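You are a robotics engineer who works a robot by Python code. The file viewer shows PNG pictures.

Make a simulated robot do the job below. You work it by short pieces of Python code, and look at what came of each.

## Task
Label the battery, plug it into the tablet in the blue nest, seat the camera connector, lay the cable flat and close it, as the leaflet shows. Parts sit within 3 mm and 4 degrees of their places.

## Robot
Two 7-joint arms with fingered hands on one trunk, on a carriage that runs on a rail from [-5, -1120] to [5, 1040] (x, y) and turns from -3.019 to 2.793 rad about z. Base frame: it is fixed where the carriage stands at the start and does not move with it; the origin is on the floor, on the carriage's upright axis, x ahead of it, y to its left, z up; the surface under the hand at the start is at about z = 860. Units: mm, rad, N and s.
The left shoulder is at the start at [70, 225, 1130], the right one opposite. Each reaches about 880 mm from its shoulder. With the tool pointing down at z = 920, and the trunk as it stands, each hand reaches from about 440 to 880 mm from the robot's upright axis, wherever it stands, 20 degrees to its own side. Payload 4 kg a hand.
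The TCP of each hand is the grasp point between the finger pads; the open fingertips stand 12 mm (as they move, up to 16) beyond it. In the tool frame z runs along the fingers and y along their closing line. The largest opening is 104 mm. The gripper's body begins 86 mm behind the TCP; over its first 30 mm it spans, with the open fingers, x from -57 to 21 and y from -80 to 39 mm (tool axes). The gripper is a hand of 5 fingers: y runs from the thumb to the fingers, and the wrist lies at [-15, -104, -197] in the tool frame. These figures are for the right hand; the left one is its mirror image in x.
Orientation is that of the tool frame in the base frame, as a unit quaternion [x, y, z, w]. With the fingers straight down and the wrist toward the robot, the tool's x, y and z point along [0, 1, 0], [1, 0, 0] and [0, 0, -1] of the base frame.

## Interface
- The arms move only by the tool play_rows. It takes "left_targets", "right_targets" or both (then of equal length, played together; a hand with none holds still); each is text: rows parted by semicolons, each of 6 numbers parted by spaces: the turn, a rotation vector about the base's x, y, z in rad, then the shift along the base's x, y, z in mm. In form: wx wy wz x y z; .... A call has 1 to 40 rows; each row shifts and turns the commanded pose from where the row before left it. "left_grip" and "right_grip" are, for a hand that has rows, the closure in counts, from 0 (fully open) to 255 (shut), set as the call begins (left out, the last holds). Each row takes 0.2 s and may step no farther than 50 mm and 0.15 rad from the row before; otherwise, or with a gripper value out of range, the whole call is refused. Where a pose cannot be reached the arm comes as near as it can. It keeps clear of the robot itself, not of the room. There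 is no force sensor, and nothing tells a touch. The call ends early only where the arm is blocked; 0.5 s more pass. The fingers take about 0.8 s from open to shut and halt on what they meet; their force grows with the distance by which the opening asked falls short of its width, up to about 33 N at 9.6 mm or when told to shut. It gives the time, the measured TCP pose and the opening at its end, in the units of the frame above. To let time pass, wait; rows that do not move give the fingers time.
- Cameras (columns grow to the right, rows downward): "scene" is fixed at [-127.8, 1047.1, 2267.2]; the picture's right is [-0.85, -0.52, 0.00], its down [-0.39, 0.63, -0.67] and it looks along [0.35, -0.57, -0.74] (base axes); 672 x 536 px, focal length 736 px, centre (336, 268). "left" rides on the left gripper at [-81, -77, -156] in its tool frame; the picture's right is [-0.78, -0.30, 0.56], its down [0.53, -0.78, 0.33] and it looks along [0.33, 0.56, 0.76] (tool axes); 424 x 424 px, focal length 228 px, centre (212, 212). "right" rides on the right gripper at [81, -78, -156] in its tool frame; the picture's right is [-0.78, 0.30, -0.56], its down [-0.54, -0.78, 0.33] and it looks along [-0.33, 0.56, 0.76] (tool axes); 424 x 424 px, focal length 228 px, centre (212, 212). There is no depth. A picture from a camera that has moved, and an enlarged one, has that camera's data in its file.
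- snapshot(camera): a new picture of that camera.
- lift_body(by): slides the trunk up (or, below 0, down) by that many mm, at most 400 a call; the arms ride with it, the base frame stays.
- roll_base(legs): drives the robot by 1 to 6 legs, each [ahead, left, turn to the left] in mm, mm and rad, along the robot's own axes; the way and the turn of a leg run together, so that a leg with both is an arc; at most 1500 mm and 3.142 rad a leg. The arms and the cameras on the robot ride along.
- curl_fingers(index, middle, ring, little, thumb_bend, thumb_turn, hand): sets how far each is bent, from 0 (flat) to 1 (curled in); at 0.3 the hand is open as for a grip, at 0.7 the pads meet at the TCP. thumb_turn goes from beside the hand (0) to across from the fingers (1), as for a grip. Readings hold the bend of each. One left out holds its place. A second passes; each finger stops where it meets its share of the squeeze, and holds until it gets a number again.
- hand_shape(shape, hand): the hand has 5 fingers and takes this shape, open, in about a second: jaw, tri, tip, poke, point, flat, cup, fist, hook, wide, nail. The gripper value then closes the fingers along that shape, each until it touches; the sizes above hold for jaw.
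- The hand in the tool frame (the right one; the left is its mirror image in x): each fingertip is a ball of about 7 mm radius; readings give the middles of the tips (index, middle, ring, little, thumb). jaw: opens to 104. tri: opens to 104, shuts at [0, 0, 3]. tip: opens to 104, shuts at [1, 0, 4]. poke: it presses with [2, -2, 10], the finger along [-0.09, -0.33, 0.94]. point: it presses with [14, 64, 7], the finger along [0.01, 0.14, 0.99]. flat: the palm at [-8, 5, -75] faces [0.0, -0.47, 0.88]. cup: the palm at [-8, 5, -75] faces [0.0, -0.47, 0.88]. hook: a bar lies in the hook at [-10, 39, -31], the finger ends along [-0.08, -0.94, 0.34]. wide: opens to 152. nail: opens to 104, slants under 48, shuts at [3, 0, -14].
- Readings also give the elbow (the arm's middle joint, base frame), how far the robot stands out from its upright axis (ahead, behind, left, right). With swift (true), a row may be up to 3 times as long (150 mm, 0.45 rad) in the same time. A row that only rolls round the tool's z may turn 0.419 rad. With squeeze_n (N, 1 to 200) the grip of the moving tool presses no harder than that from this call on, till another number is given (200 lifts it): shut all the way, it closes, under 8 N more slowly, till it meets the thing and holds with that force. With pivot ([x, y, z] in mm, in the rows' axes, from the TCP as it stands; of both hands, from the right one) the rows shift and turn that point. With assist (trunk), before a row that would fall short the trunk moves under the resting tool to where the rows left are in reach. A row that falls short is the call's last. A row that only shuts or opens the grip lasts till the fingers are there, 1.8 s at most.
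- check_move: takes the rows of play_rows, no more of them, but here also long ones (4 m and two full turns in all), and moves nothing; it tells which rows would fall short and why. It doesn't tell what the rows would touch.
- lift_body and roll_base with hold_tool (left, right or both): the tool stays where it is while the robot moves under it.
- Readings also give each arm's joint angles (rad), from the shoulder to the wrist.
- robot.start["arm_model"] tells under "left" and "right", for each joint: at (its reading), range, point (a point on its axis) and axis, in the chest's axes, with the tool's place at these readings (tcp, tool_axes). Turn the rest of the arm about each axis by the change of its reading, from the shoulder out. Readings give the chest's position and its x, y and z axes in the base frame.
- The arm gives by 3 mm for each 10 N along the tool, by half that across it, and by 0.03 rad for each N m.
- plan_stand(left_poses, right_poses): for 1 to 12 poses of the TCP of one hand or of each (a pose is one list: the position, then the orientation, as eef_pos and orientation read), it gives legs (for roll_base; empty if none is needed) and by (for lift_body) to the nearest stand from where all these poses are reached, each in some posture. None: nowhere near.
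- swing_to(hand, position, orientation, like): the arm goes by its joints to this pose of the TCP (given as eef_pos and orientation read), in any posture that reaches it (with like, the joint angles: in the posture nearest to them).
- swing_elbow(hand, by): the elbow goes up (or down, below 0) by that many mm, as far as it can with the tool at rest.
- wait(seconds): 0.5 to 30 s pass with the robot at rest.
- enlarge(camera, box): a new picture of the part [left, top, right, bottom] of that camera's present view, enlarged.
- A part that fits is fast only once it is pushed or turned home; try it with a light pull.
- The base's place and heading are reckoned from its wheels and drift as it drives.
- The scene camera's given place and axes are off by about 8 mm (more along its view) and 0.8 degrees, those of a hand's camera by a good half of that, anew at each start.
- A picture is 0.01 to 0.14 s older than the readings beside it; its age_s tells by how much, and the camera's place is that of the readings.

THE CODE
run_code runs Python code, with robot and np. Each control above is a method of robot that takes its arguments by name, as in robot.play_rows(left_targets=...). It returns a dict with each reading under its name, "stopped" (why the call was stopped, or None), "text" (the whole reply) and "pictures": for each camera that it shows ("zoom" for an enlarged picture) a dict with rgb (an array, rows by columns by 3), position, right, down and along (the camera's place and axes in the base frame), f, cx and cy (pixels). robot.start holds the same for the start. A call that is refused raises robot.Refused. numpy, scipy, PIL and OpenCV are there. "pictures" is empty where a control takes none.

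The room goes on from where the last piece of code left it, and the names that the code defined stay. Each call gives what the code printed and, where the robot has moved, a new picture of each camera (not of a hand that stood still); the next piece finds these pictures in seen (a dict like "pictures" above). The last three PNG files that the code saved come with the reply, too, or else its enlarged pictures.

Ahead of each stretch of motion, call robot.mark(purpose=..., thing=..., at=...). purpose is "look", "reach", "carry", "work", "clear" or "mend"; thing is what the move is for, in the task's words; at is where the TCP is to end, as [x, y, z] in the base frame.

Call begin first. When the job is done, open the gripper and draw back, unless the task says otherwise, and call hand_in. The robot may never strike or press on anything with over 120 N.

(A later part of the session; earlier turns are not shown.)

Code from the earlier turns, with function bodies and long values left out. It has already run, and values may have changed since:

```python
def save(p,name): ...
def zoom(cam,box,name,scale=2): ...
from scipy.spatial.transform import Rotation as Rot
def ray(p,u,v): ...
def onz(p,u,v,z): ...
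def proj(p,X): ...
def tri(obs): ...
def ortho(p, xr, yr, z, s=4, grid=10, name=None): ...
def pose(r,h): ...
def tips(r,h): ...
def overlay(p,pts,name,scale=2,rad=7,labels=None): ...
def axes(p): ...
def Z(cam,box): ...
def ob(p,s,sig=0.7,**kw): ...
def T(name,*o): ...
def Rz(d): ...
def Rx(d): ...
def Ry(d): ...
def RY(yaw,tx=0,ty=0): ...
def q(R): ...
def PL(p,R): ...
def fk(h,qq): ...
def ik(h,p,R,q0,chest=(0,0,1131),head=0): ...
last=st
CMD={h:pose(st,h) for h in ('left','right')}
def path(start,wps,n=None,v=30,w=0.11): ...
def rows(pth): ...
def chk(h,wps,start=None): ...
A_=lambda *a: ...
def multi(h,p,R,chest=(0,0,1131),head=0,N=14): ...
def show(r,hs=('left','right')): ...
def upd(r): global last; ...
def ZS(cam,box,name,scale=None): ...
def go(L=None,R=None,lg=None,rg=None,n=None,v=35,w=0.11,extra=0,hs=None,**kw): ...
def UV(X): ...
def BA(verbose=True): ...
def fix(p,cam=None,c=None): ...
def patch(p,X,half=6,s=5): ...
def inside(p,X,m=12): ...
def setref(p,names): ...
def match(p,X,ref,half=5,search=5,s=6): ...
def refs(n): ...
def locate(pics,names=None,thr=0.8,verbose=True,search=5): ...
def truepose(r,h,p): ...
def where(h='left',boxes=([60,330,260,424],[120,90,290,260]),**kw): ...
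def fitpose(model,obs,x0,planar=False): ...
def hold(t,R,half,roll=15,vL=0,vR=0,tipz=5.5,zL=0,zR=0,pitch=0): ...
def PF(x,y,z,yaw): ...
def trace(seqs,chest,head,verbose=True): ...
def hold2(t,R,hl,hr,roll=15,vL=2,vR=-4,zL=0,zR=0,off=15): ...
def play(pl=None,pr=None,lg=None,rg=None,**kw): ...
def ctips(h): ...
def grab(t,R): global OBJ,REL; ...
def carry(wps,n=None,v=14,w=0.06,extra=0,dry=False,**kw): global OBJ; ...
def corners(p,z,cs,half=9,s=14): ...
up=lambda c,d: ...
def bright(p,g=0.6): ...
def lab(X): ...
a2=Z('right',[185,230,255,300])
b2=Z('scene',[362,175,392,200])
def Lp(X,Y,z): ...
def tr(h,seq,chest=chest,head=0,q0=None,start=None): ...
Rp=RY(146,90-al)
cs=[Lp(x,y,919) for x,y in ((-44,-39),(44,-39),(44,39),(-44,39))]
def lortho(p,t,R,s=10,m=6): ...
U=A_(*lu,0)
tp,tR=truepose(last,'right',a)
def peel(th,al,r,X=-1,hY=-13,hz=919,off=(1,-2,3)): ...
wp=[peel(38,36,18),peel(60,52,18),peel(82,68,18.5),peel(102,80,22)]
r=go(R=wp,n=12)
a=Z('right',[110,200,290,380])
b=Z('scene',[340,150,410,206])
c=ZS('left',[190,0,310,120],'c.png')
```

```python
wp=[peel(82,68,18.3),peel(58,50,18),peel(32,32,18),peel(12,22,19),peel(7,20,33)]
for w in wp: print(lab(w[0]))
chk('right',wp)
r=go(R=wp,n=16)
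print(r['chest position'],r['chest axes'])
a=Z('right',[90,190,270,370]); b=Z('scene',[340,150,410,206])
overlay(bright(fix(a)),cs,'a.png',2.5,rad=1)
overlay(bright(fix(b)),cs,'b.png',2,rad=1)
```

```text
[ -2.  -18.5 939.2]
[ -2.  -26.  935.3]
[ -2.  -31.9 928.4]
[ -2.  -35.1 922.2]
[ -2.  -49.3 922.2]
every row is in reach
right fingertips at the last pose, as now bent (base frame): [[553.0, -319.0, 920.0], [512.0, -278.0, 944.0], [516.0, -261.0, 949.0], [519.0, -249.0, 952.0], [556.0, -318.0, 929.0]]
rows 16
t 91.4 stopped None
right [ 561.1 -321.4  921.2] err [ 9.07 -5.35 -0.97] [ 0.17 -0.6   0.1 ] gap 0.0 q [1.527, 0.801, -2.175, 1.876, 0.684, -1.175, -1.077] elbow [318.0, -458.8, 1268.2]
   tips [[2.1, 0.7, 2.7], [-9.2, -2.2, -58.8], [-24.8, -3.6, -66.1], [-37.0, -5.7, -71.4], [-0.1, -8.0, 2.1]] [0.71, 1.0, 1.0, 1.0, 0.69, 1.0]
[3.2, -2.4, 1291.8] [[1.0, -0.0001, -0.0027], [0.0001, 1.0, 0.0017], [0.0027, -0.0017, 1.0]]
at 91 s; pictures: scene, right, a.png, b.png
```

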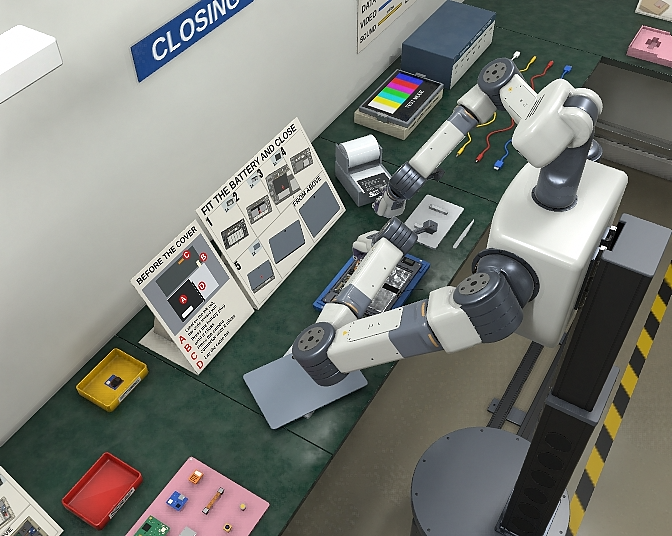

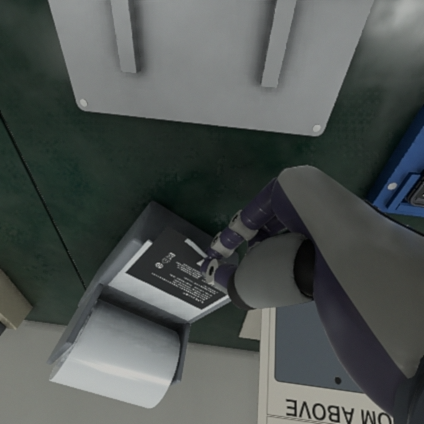

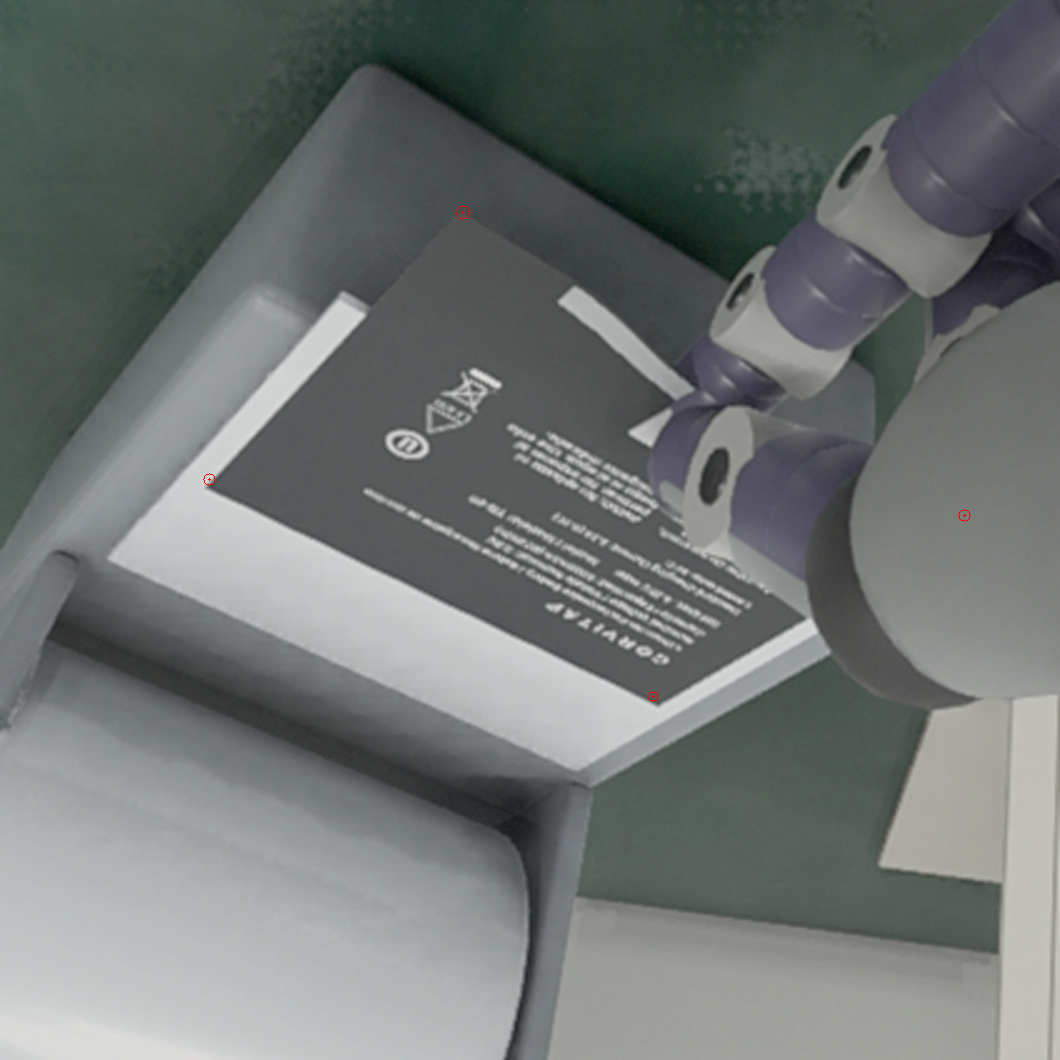

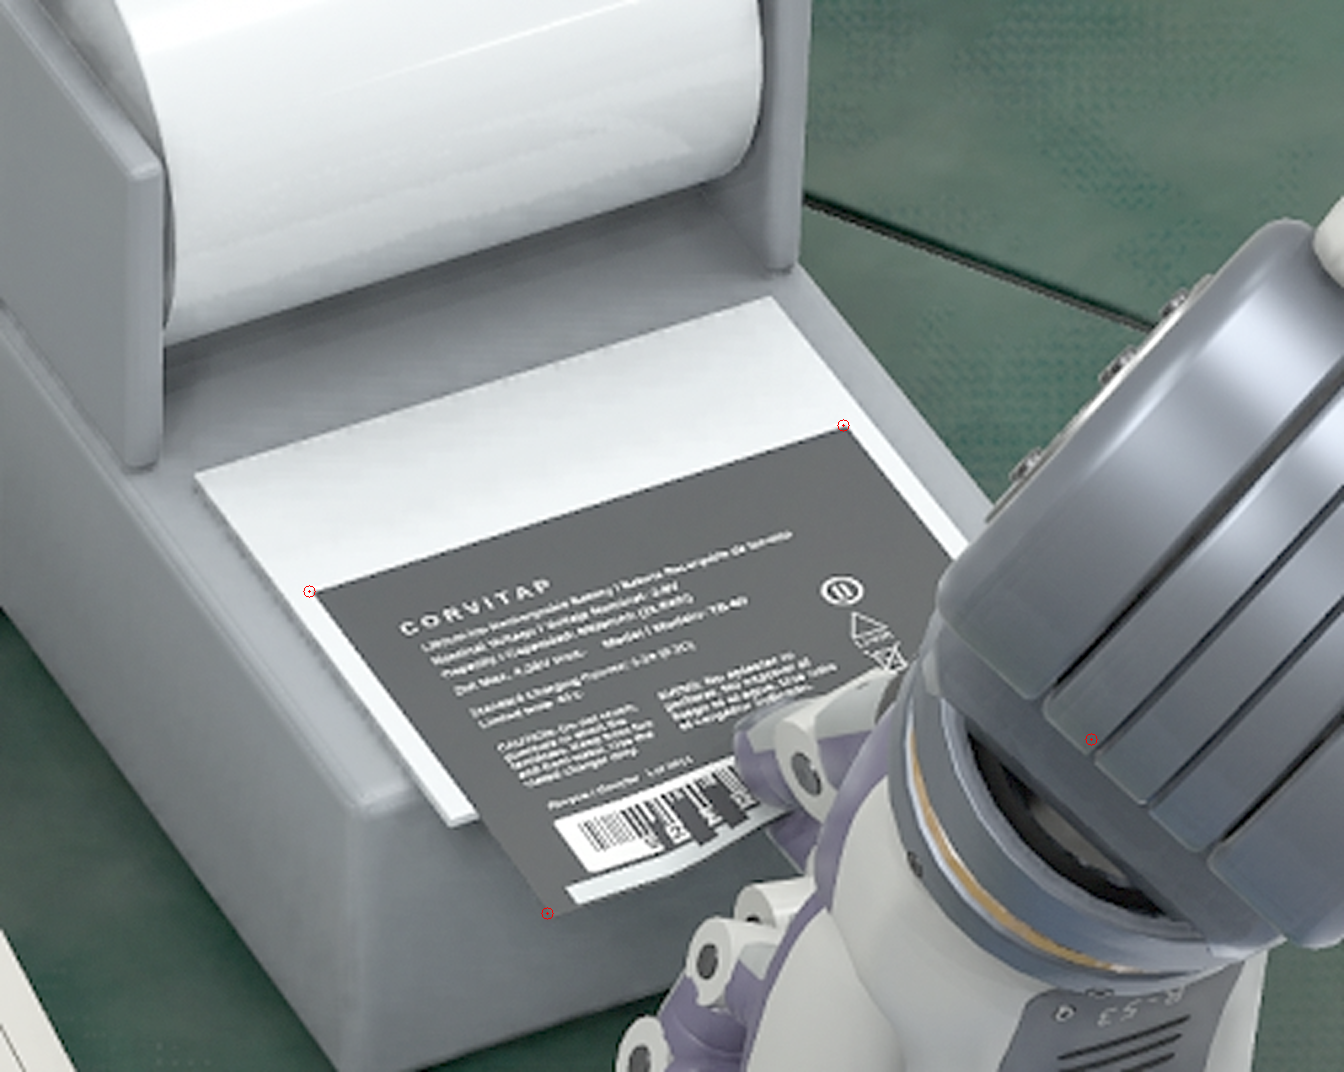

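```python
OFF=(1,-3.6,2.5)
g2=peel(30,30,13,X=-32,hY=-13.8,off=OFF); print(lab(g2[0]))
robot.mark(purpose='mend',thing='label',at=[float(v) for v in g2[0]])
r=go(R=[peel(7,20,22)],n=2)
pr=[CMD['right']]+path(CMD['right'],[(Lp(-18,-35,923),RY(146,65)),g2],n=5)
r=play(None,pr,rg=178)
a=Z('right',[110,200,290,380]); b=Z('scene',[340,150,410,206])
overlay(bright(fix(a)),cs,'a.png',2.5,rad=1)
overlay(bright(fix(b)),cs,'b.png',2,rad=1)
```

```text
[-33.  -29.  923.6]
rows 2
t 92.1 stopped None
right [ 559.8 -322.5  921.4] err [-1.28 -0.35  0.57] [-0.11 -0.28  0.06] gap 0.0 q [1.524, 0.798, -2.175, 1.859, 0.696, -1.164, -1.091] elbow [318.7, -458.5, 1269.0]
   tips [[2.1, 0.7, 2.7], [-9.2, -2.2, -58.8], [-24.8, -3.6, -66.1], [-37.0, -5.7, -71.4], [-0.1, -8.0, 2.1]] [0.71, 1.0, 1.0, 1.0, 0.69, 1.0]
t 95.3 stopped None
right [ 585.8 -302.4  924.5] err [-0.33 -0.75  0.87] [-0.02  0.05  0.18] gap 34.0 q [1.592, 0.74, -2.142, 1.726, 1.033, -1.077, -1.314] elbow [335.5, -442.0, 1282.2]
   tips [[0.1, 22.8, 3.7], [-9.0, -4.6, -47.8], [-25.5, -7.0, -54.5], [-36.7, -7.3, -61.9], [-0.5, -23.8, 1.7]] [0.57, 0.93, 0.95, 0.96, 0.56, 1.0]
at 95 s; pictures: scene, right, a.png, b.png
```

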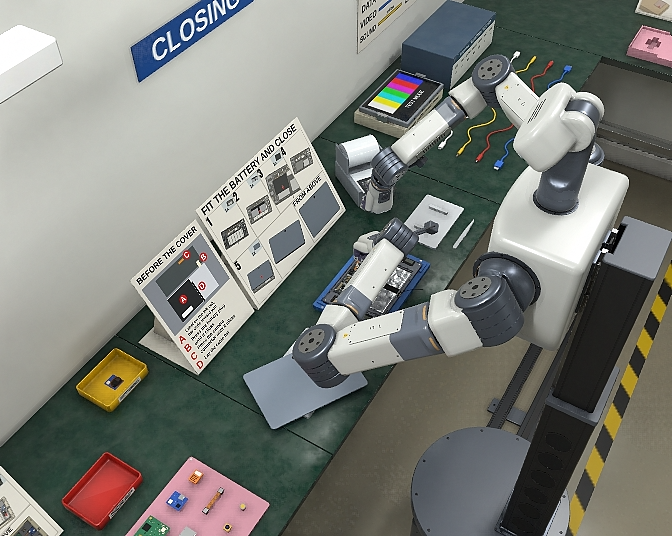

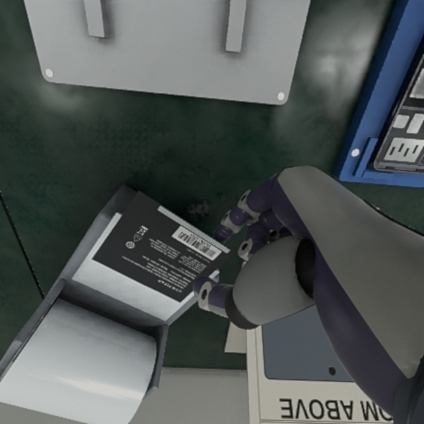

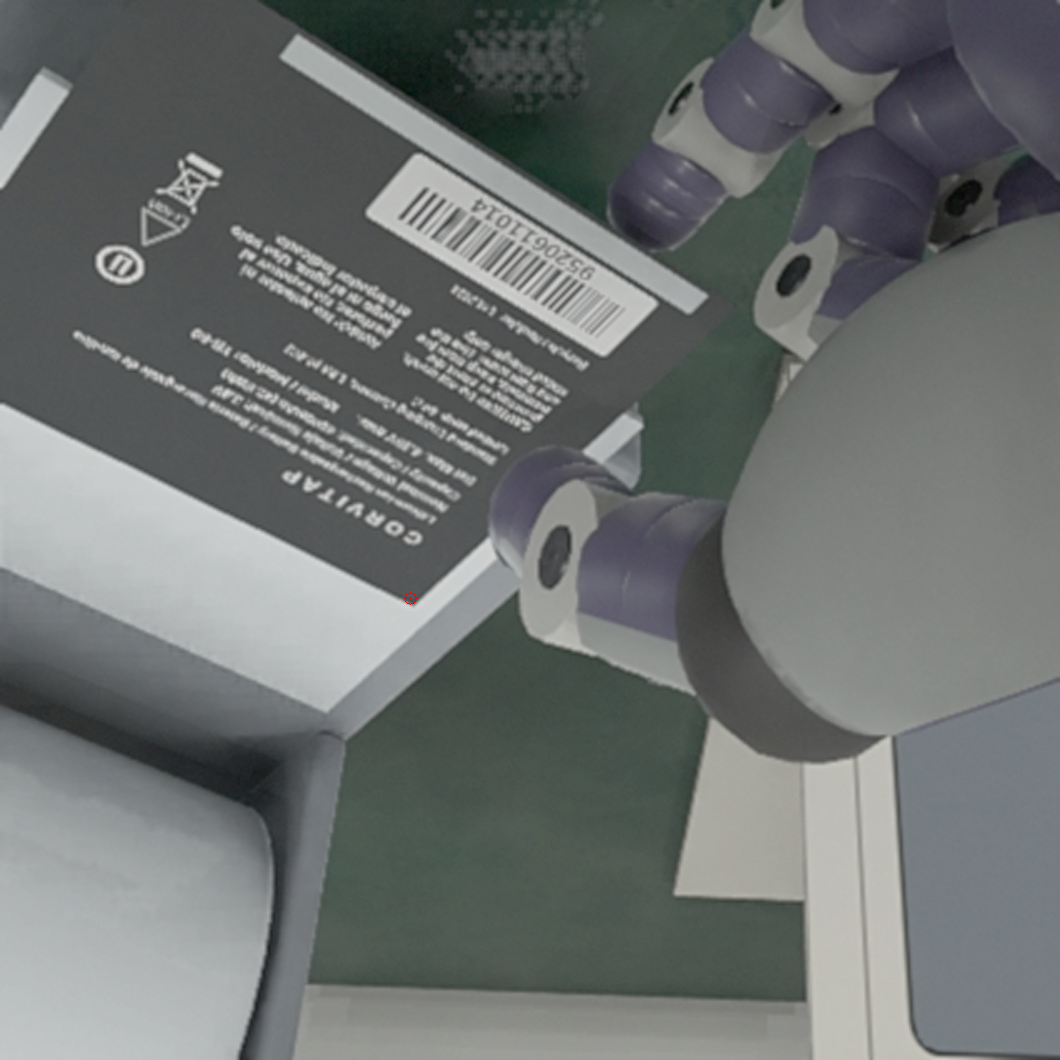

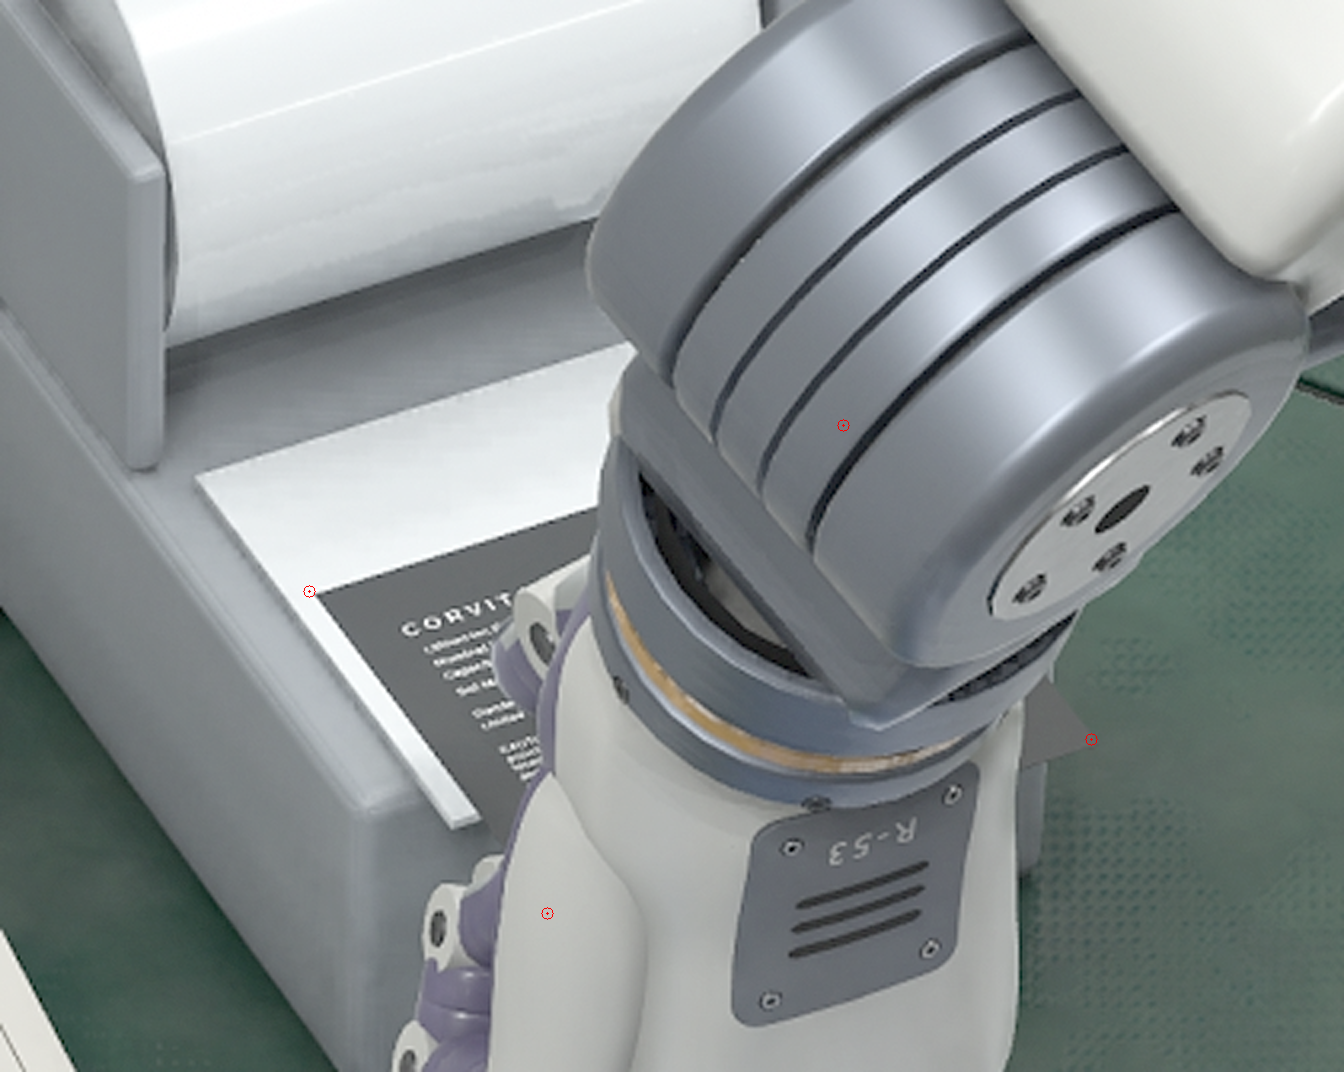

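```python
robot.mark(purpose='work',thing='label',at=[float(v) for v in g2[0]+A_(0,0,15)])
r=play(None,[CMD['right']]*2,rg=255,squeeze_n=15)
H=Lp(-14.7,0,919)
def rollH(pose_,phi,d=(0,0,0)):
    Q=Rot.from_rotvec(np.radians(phi)*U).as_matrix()
    return (H+Q@(pose_[0]-H)+Lp(d[0],d[1],d[2])-Lp(0,0,0),Q@pose_[1])
for ph in (12,25): print(lab(rollH(g2,ph)[0]))
chk('right',[rollH(g2,25,(0,1,2))])
r=go(R=[rollH(g2,12,(0,.5,1)),rollH(g2,25,(0,1,2))],n=6)
print(r['chest position'],r['chest axes'])
a=Z('right',[70,170,280,380]); b=Z('scene',[340,150,410,206])
overlay(bright(fix(a)),cs,'a.png',2.5,rad=1)
overlay(bright(fix(b)),cs,'b.png',2,rad=1)
```

```text
t 97.0 stopped None
right [ 586.2 -302.   923.5] err [ 0.07 -0.35 -0.13] [ 0.03 -0.03  0.23] gap 0.0 q [1.592, 0.74, -2.142, 1.726, 1.031, -1.075, -1.314] elbow [335.5, -442.0, 1282.2]
   tips [[2.9, 3.6, 4.2], [-9.3, -2.9, -48.8], [-25.1, -7.6, -56.9], [-36.5, -8.3, -63.6], [1.0, -7.0, 3.1]] [0.7, 0.94, 0.96, 0.98, 0.7, 1.0]
[-31.6 -29.  927.3]
[-29.3 -29.  930.9]
every row is in reach
right fingertips at the last pose, as now bent (base frame): [[586.0, -307.0, 928.0], [549.0, -286.0, 962.0], [551.0, -273.0, 975.0], [551.0, -263.0, 984.0], [588.0, -311.0, 937.0]]
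rows 6
t 99.4 stopped None
right [ 585.6 -304.5  932.5] err [ 0.69  0.76 -0.43] [-0.28  0.09 -0.09] gap 0.0 q [1.51, 1.009, -2.053, 1.868, 0.766, -0.714, -1.148] elbow [261.9, -503.6, 1265.8]
   tips [[1.1, 2.6, 4.2], [-9.5, -2.3, -58.4], [-25.1, -3.8, -66.3], [-37.0, -4.7, -69.8], [-0.4, -7.6, 3.1]] [0.7, 1.0, 1.0, 1.0, 0.7, 1.0]
[-0.2, 0.5, 1288.4] [[1.0, 0.0001, 0.0002], [-0.0001, 1.0, -0.0003], [-0.0002, 0.0003, 1.0]]
at 99 s; pictures: scene, right, a.png, b.png
```

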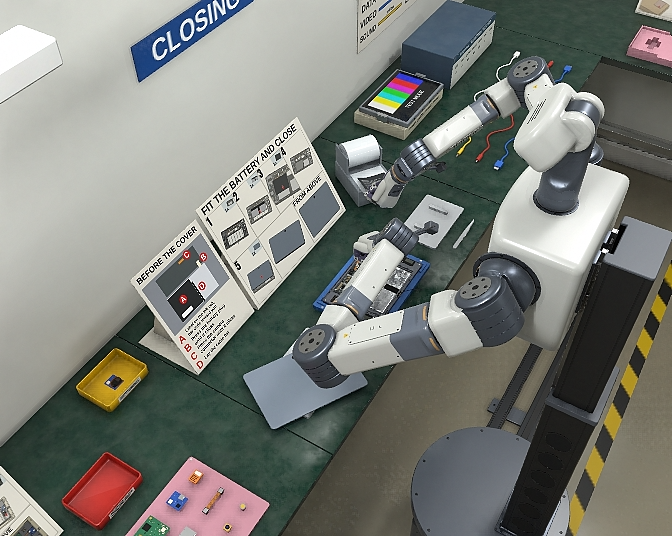

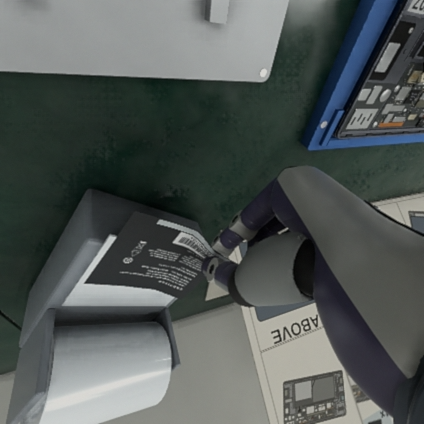

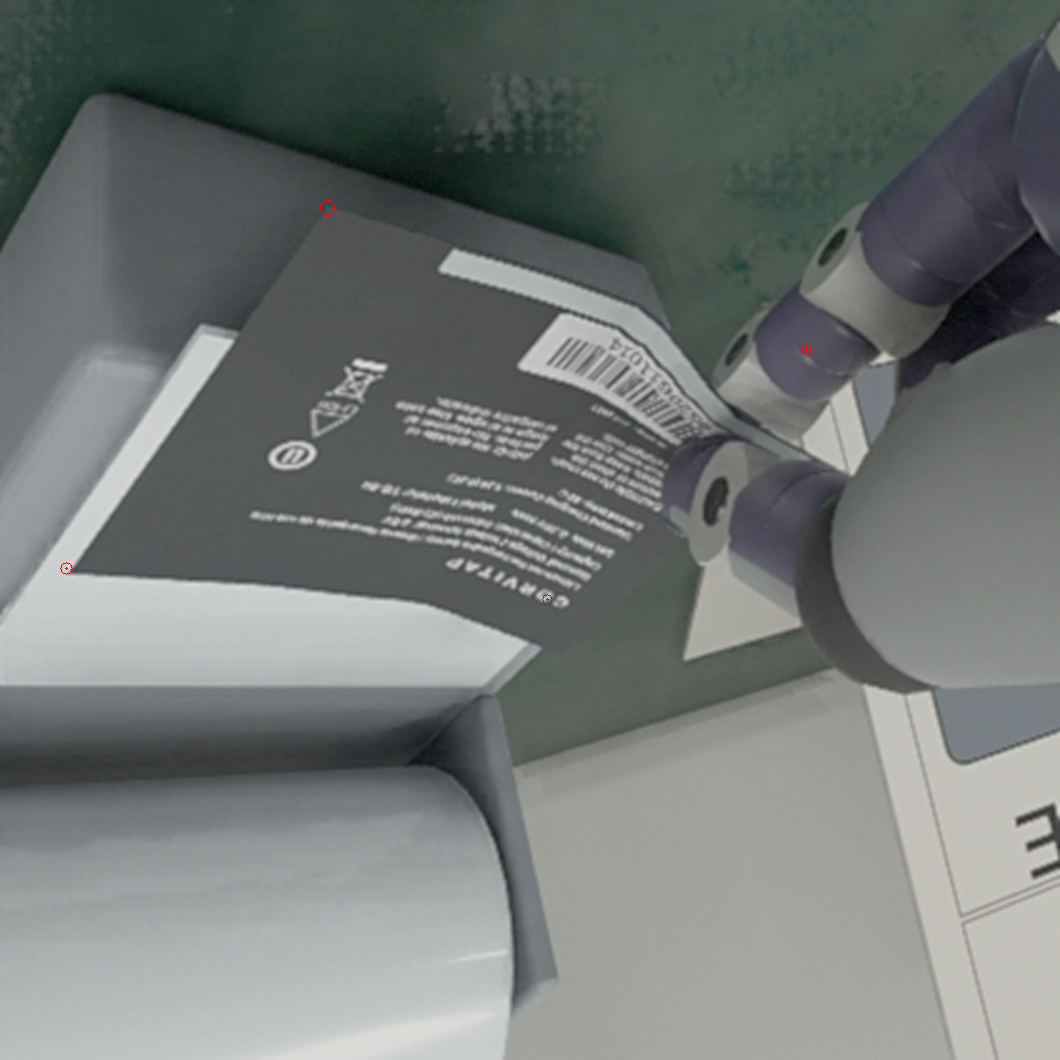

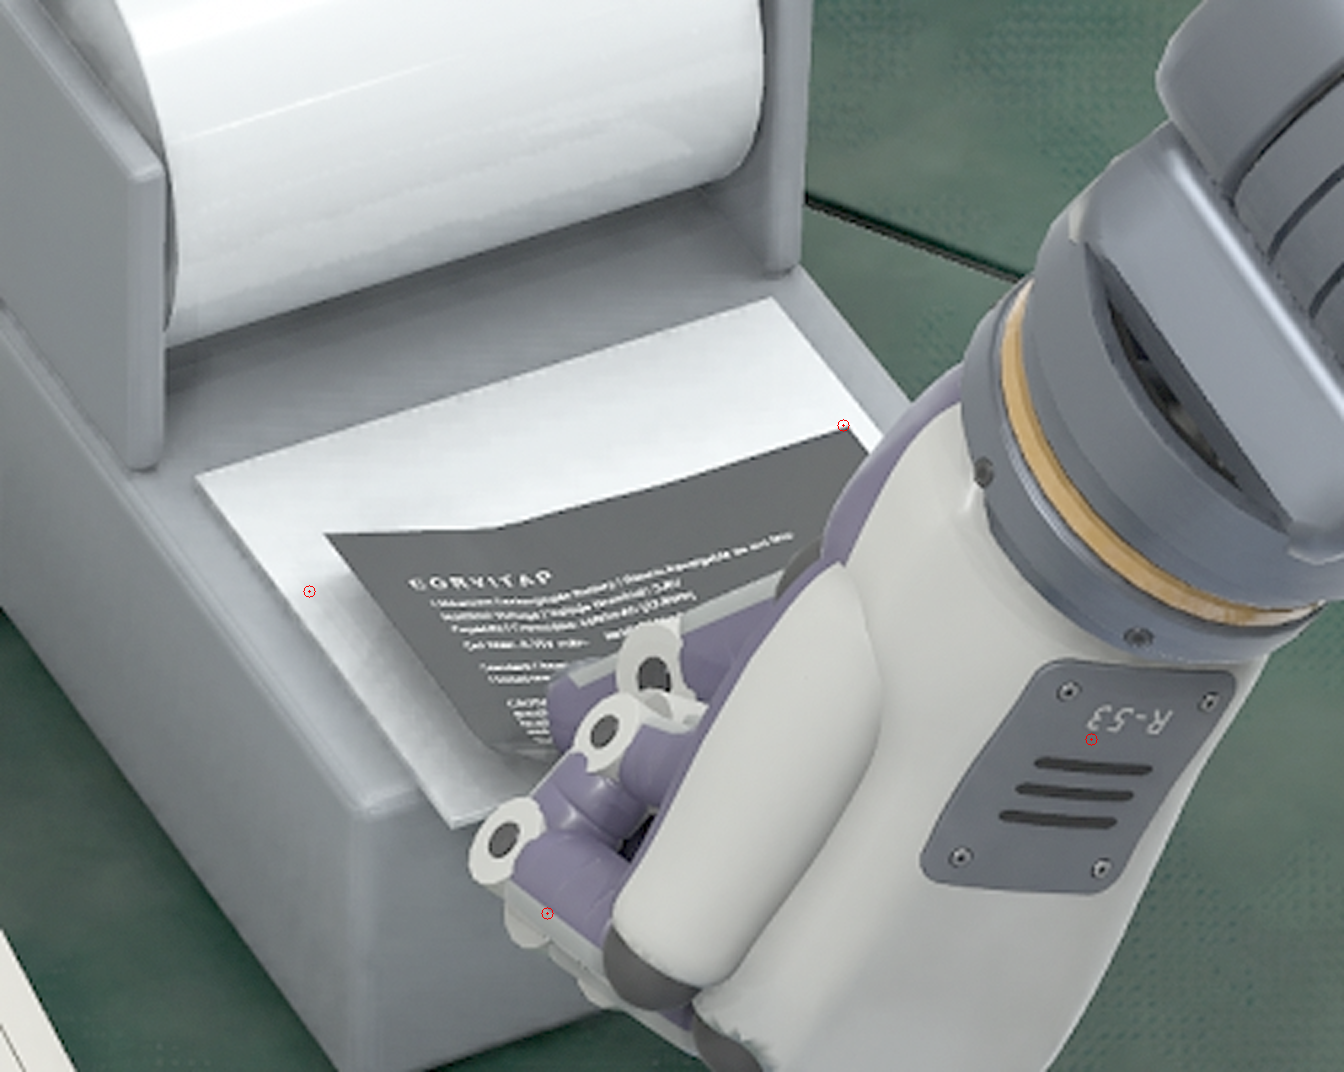

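```python
r=go(R=[rollH(g2,25,(3,3,10))],n=5)
print(r['chest position'],r['chest axes'])
a=Z('right',[70,170,280,380]); b=Z('scene',[340,150,410,206])
overlay(bright(fix(a)),cs,'a.png',2.5,rad=1)
overlay(bright(fix(b)),cs,'b.png',2,rad=1)
```

```text
rows 5
t 101.4 stopped None
right [ 585.6 -308.9  940.3] err [ 0.71 -0.04 -0.63] [-0.28  0.09 -0.09] gap 0.0 q [1.531, 1.025, -2.054, 1.878, 0.794, -0.719, -1.176] elbow [261.6, -508.5, 1271.2]
   tips [[1.1, 2.6, 4.2], [-9.5, -2.3, -58.4], [-25.1, -3.8, -66.3], [-37.0, -4.7, -69.8], [-0.4, -7.6, 3.1]] [0.7, 1.0, 1.0, 1.0, 0.7, 1.0]
[-0.0, 0.1, 1288.4] [[1.0, 0.0, 0.0], [0.0, 1.0, 0.0], [0.0, 0.0, 1.0]]
at 101 s; pictures: scene, right, a.png, b.png
```

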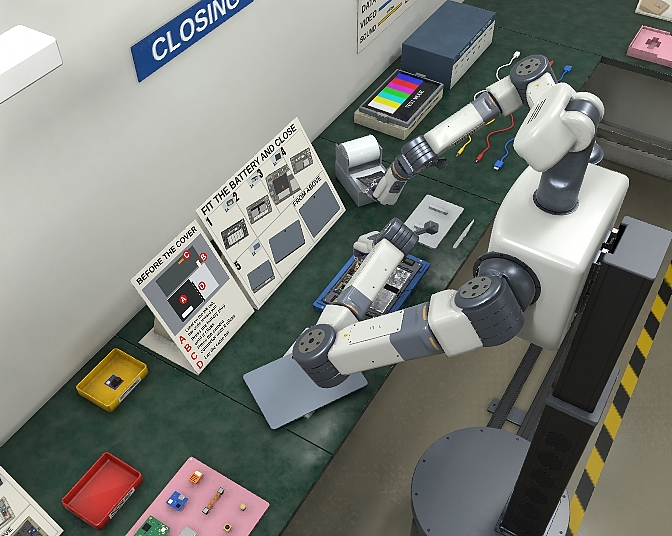

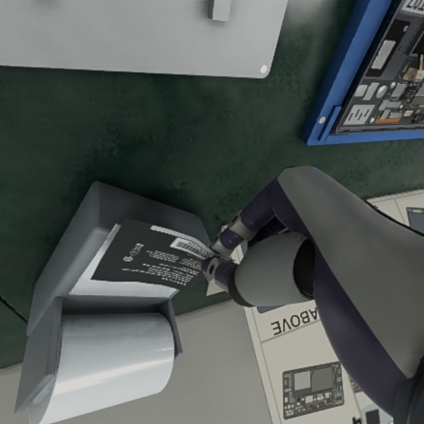

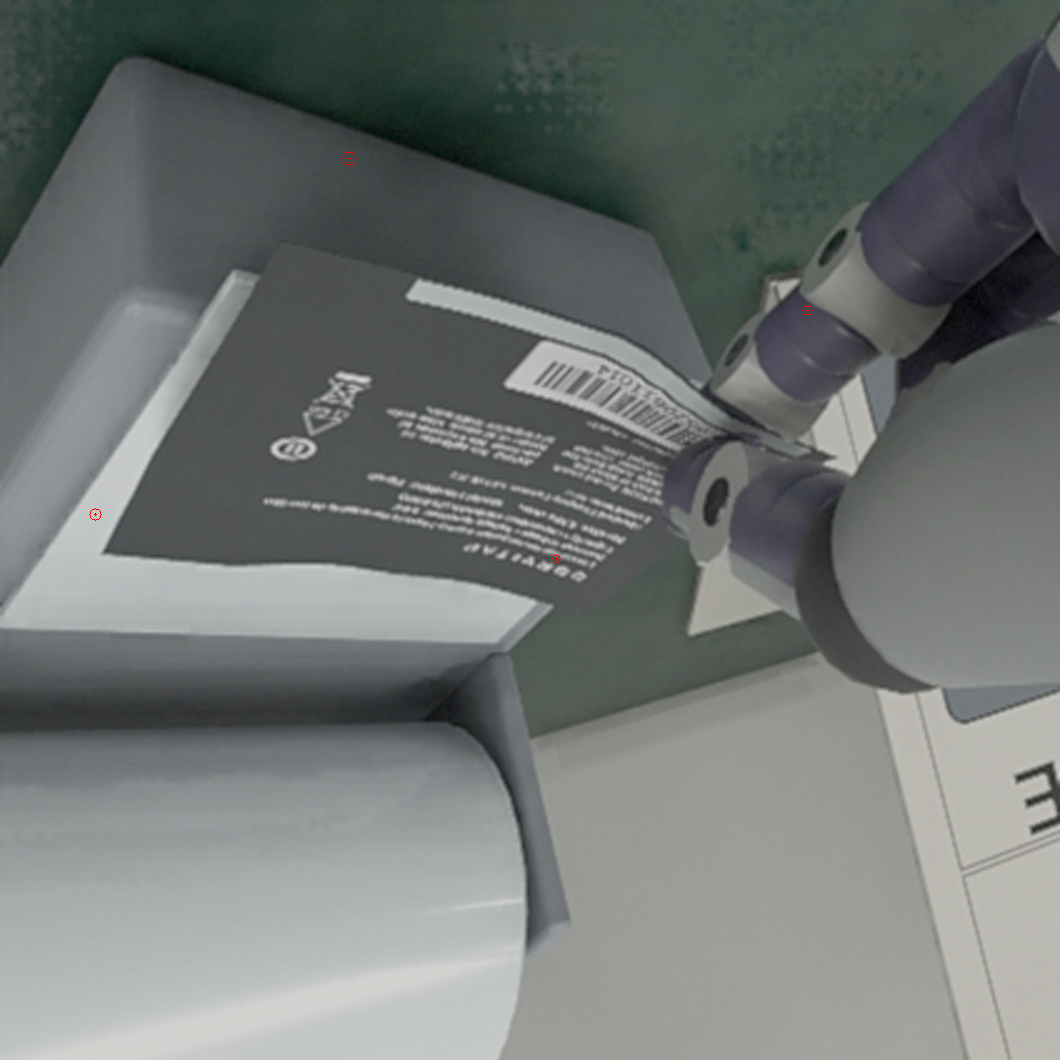

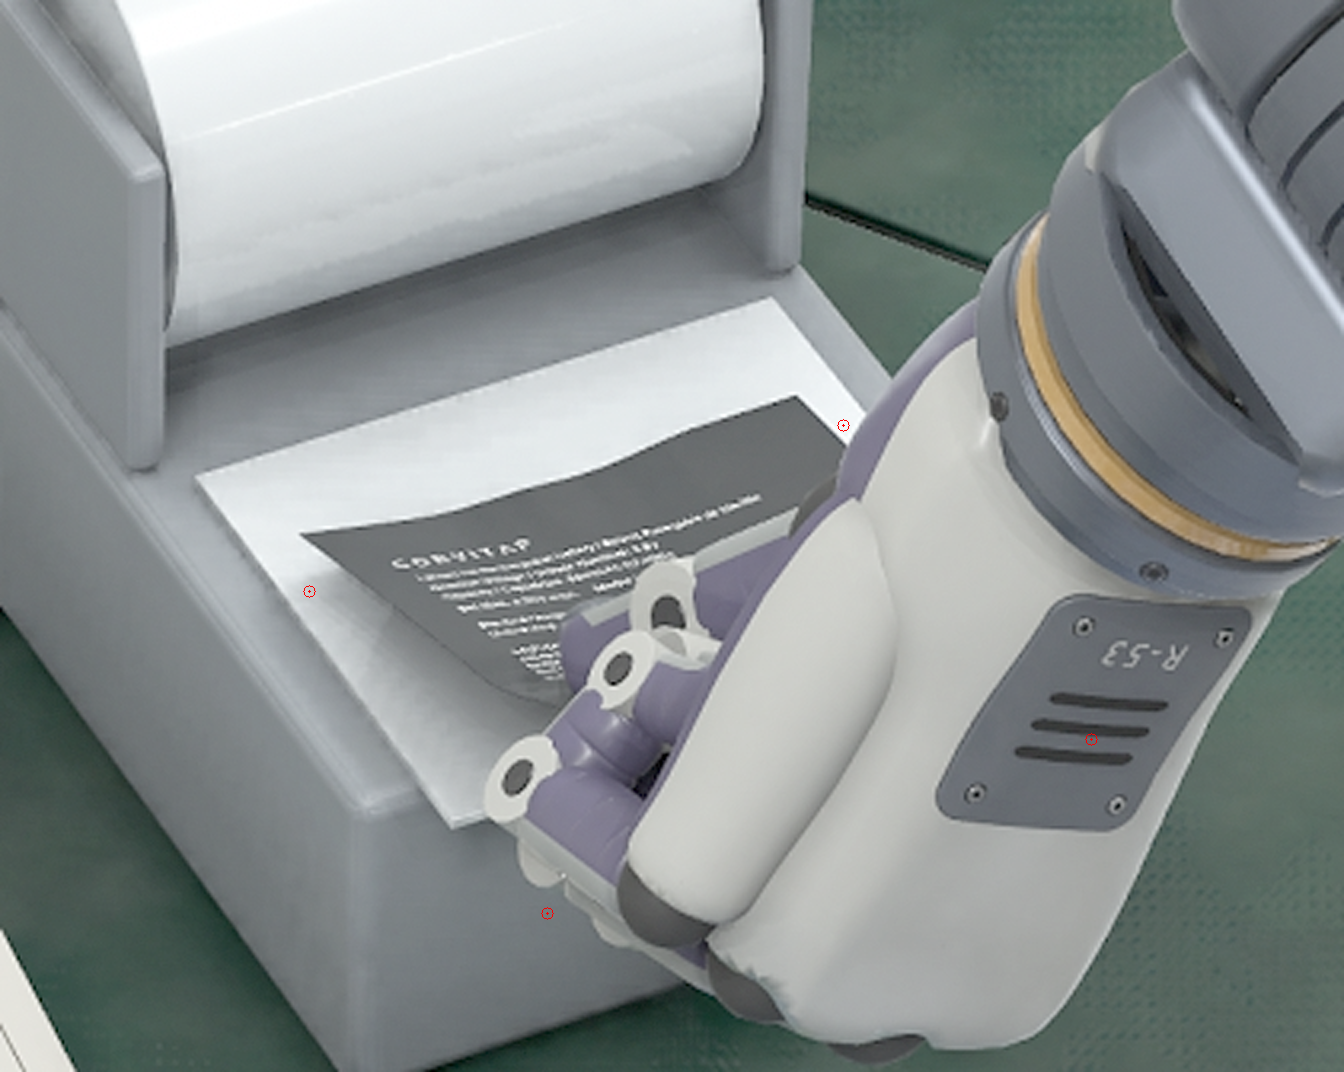

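```python
robot.mark(purpose='carry',thing='label',at=[385.,8.,905.])
r=go(R=[(Lp(-28,-27,962),rollH(g2,14)[1]),(Lp(-45,-50,990),RY(149,62))],n=8)
a=Z('right',[70,170,280,380]); b=Z('scene',[345,150,415,206])
overlay(bright(fix(a)),[],'a.png',2.5,rad=1)
overlay(bright(fix(b)),[],'b.png',2,rad=1)
```

```text
rows 8
t 103.4 stopped None
right [ 575.4 -278.9  990.7] err [-0.05  1.08  0.7 ] [-0.25  0.06  0.21] gap 0.0 q [1.707, 0.766, -2.108, 1.88, 1.058, -1.194, -1.316] elbow [327.9, -445.7, 1318.1]
   tips [[1.1, 2.6, 4.2], [-9.5, -2.3, -58.4], [-25.1, -3.8, -66.3], [-37.0, -4.7, -69.8], [-0.4, -7.6, 3.1]] [0.7, 1.0, 1.0, 1.0, 0.7, 1.0]
at 103 s; pictures: scene, right, a.png, b.png
```

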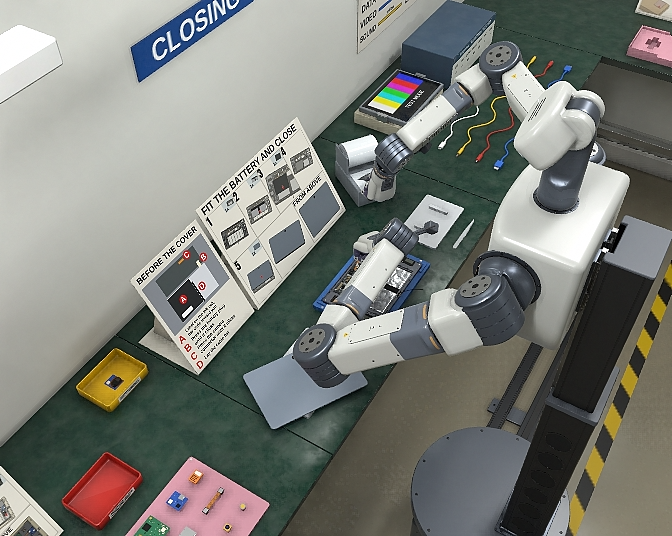

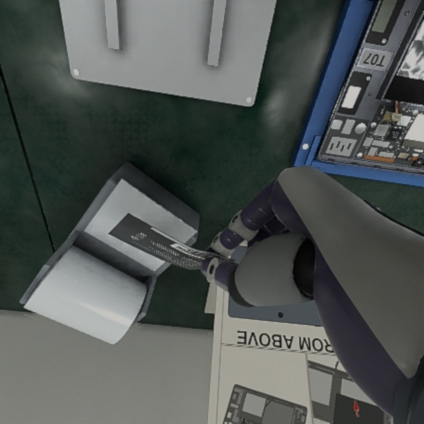

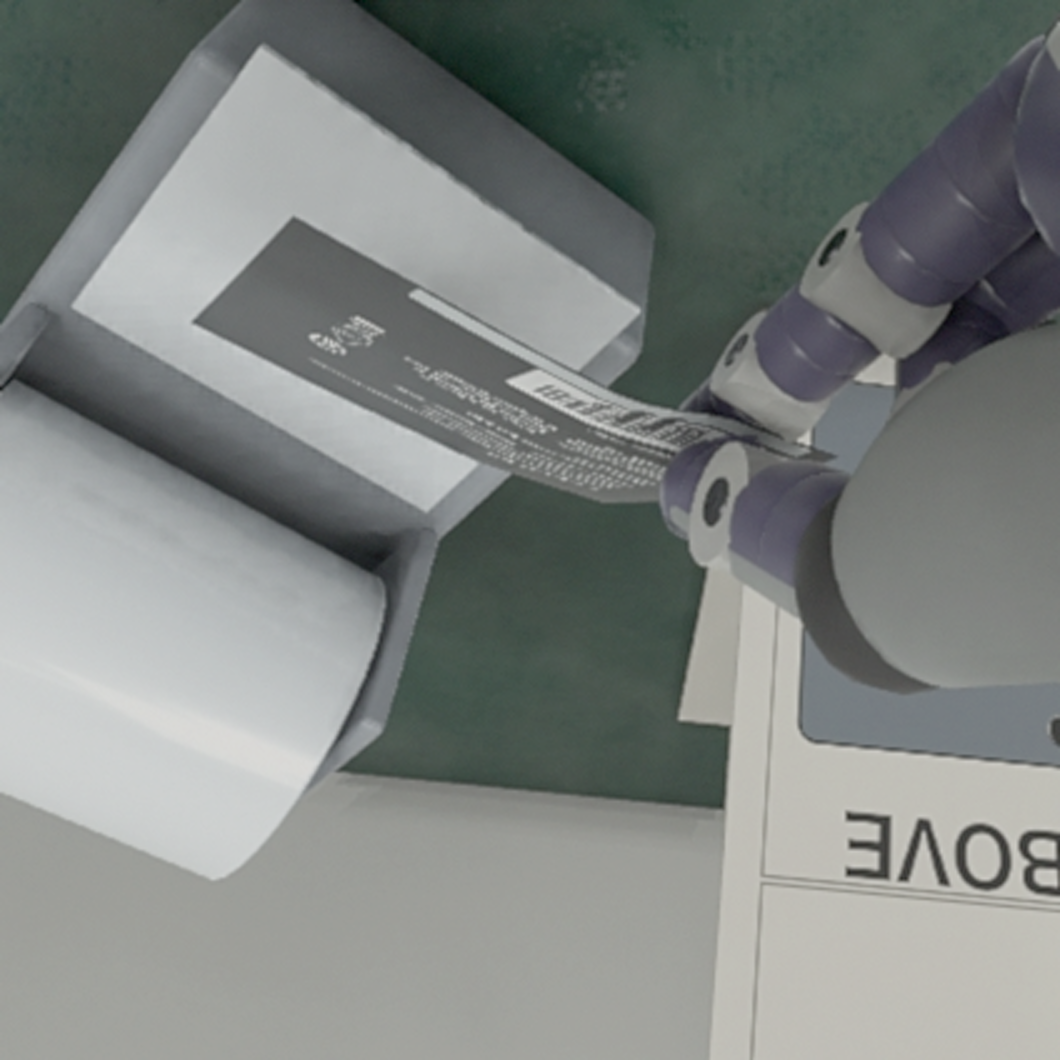

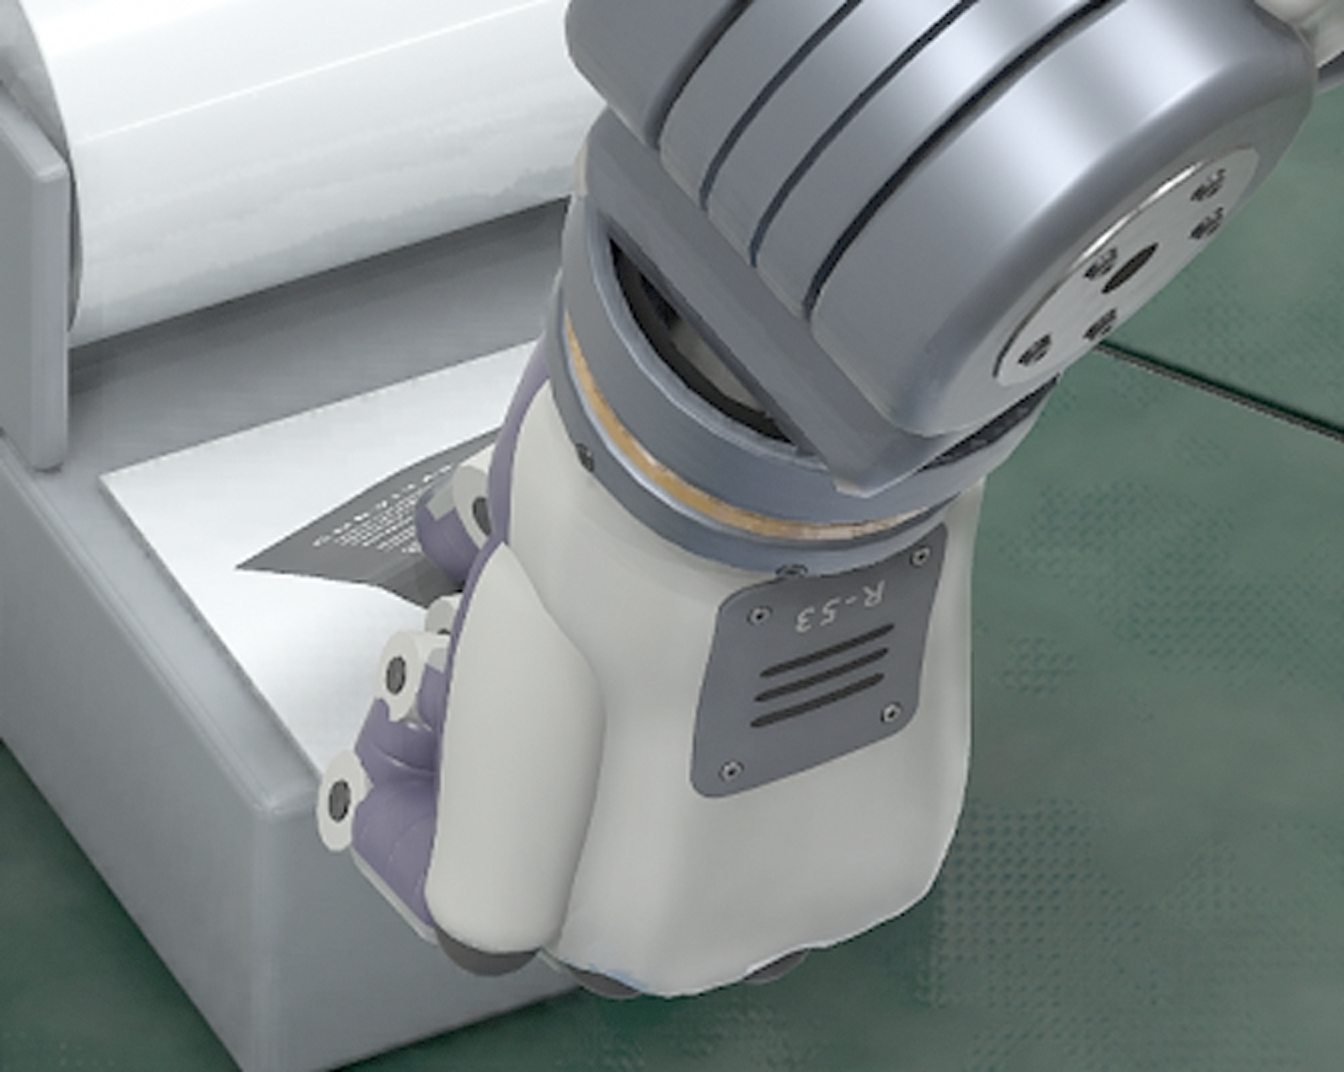

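```python
locate([Z('right',[212,0,424,212]),Z('right',[0,0,424,212])])
a1=Z('right',[104,205,174,275]); a2=Z('right',[170,220,240,290]); b=Z('scene',[354,166,384,190])
overlay(bright(fix(a1)),[],'a.png',2.5); overlay(bright(fix(a2)),[],'c.png',2.5); overlay(bright(fix(b)),[],'b.png',2)
rH=last
```

```text
18 pts [('ndotFR', 1.0), ('scrC', 0.7), ('scrD', 0.3), ('scrE', 0.6), ('scrF', 0.8), ('scrFR', 0.5), ('disc', 0.9), ('ndotFR', 0.7), ('scrC', 0.6), ('scrD', 0.5), ('scrE', 0.9), ('scrFR', 1.2), ('disc', 1.4), ('bar1', 1.0), ('bar2a', 0.1), ('bar2d', 0.8), ('lin1', 1.9), ('lin2', 1.7)] [-0.12 -0.31  0.06] [ 0.15 -1.52  0.79]
at 103 s; pictures: a.png, c.png, b.png
```

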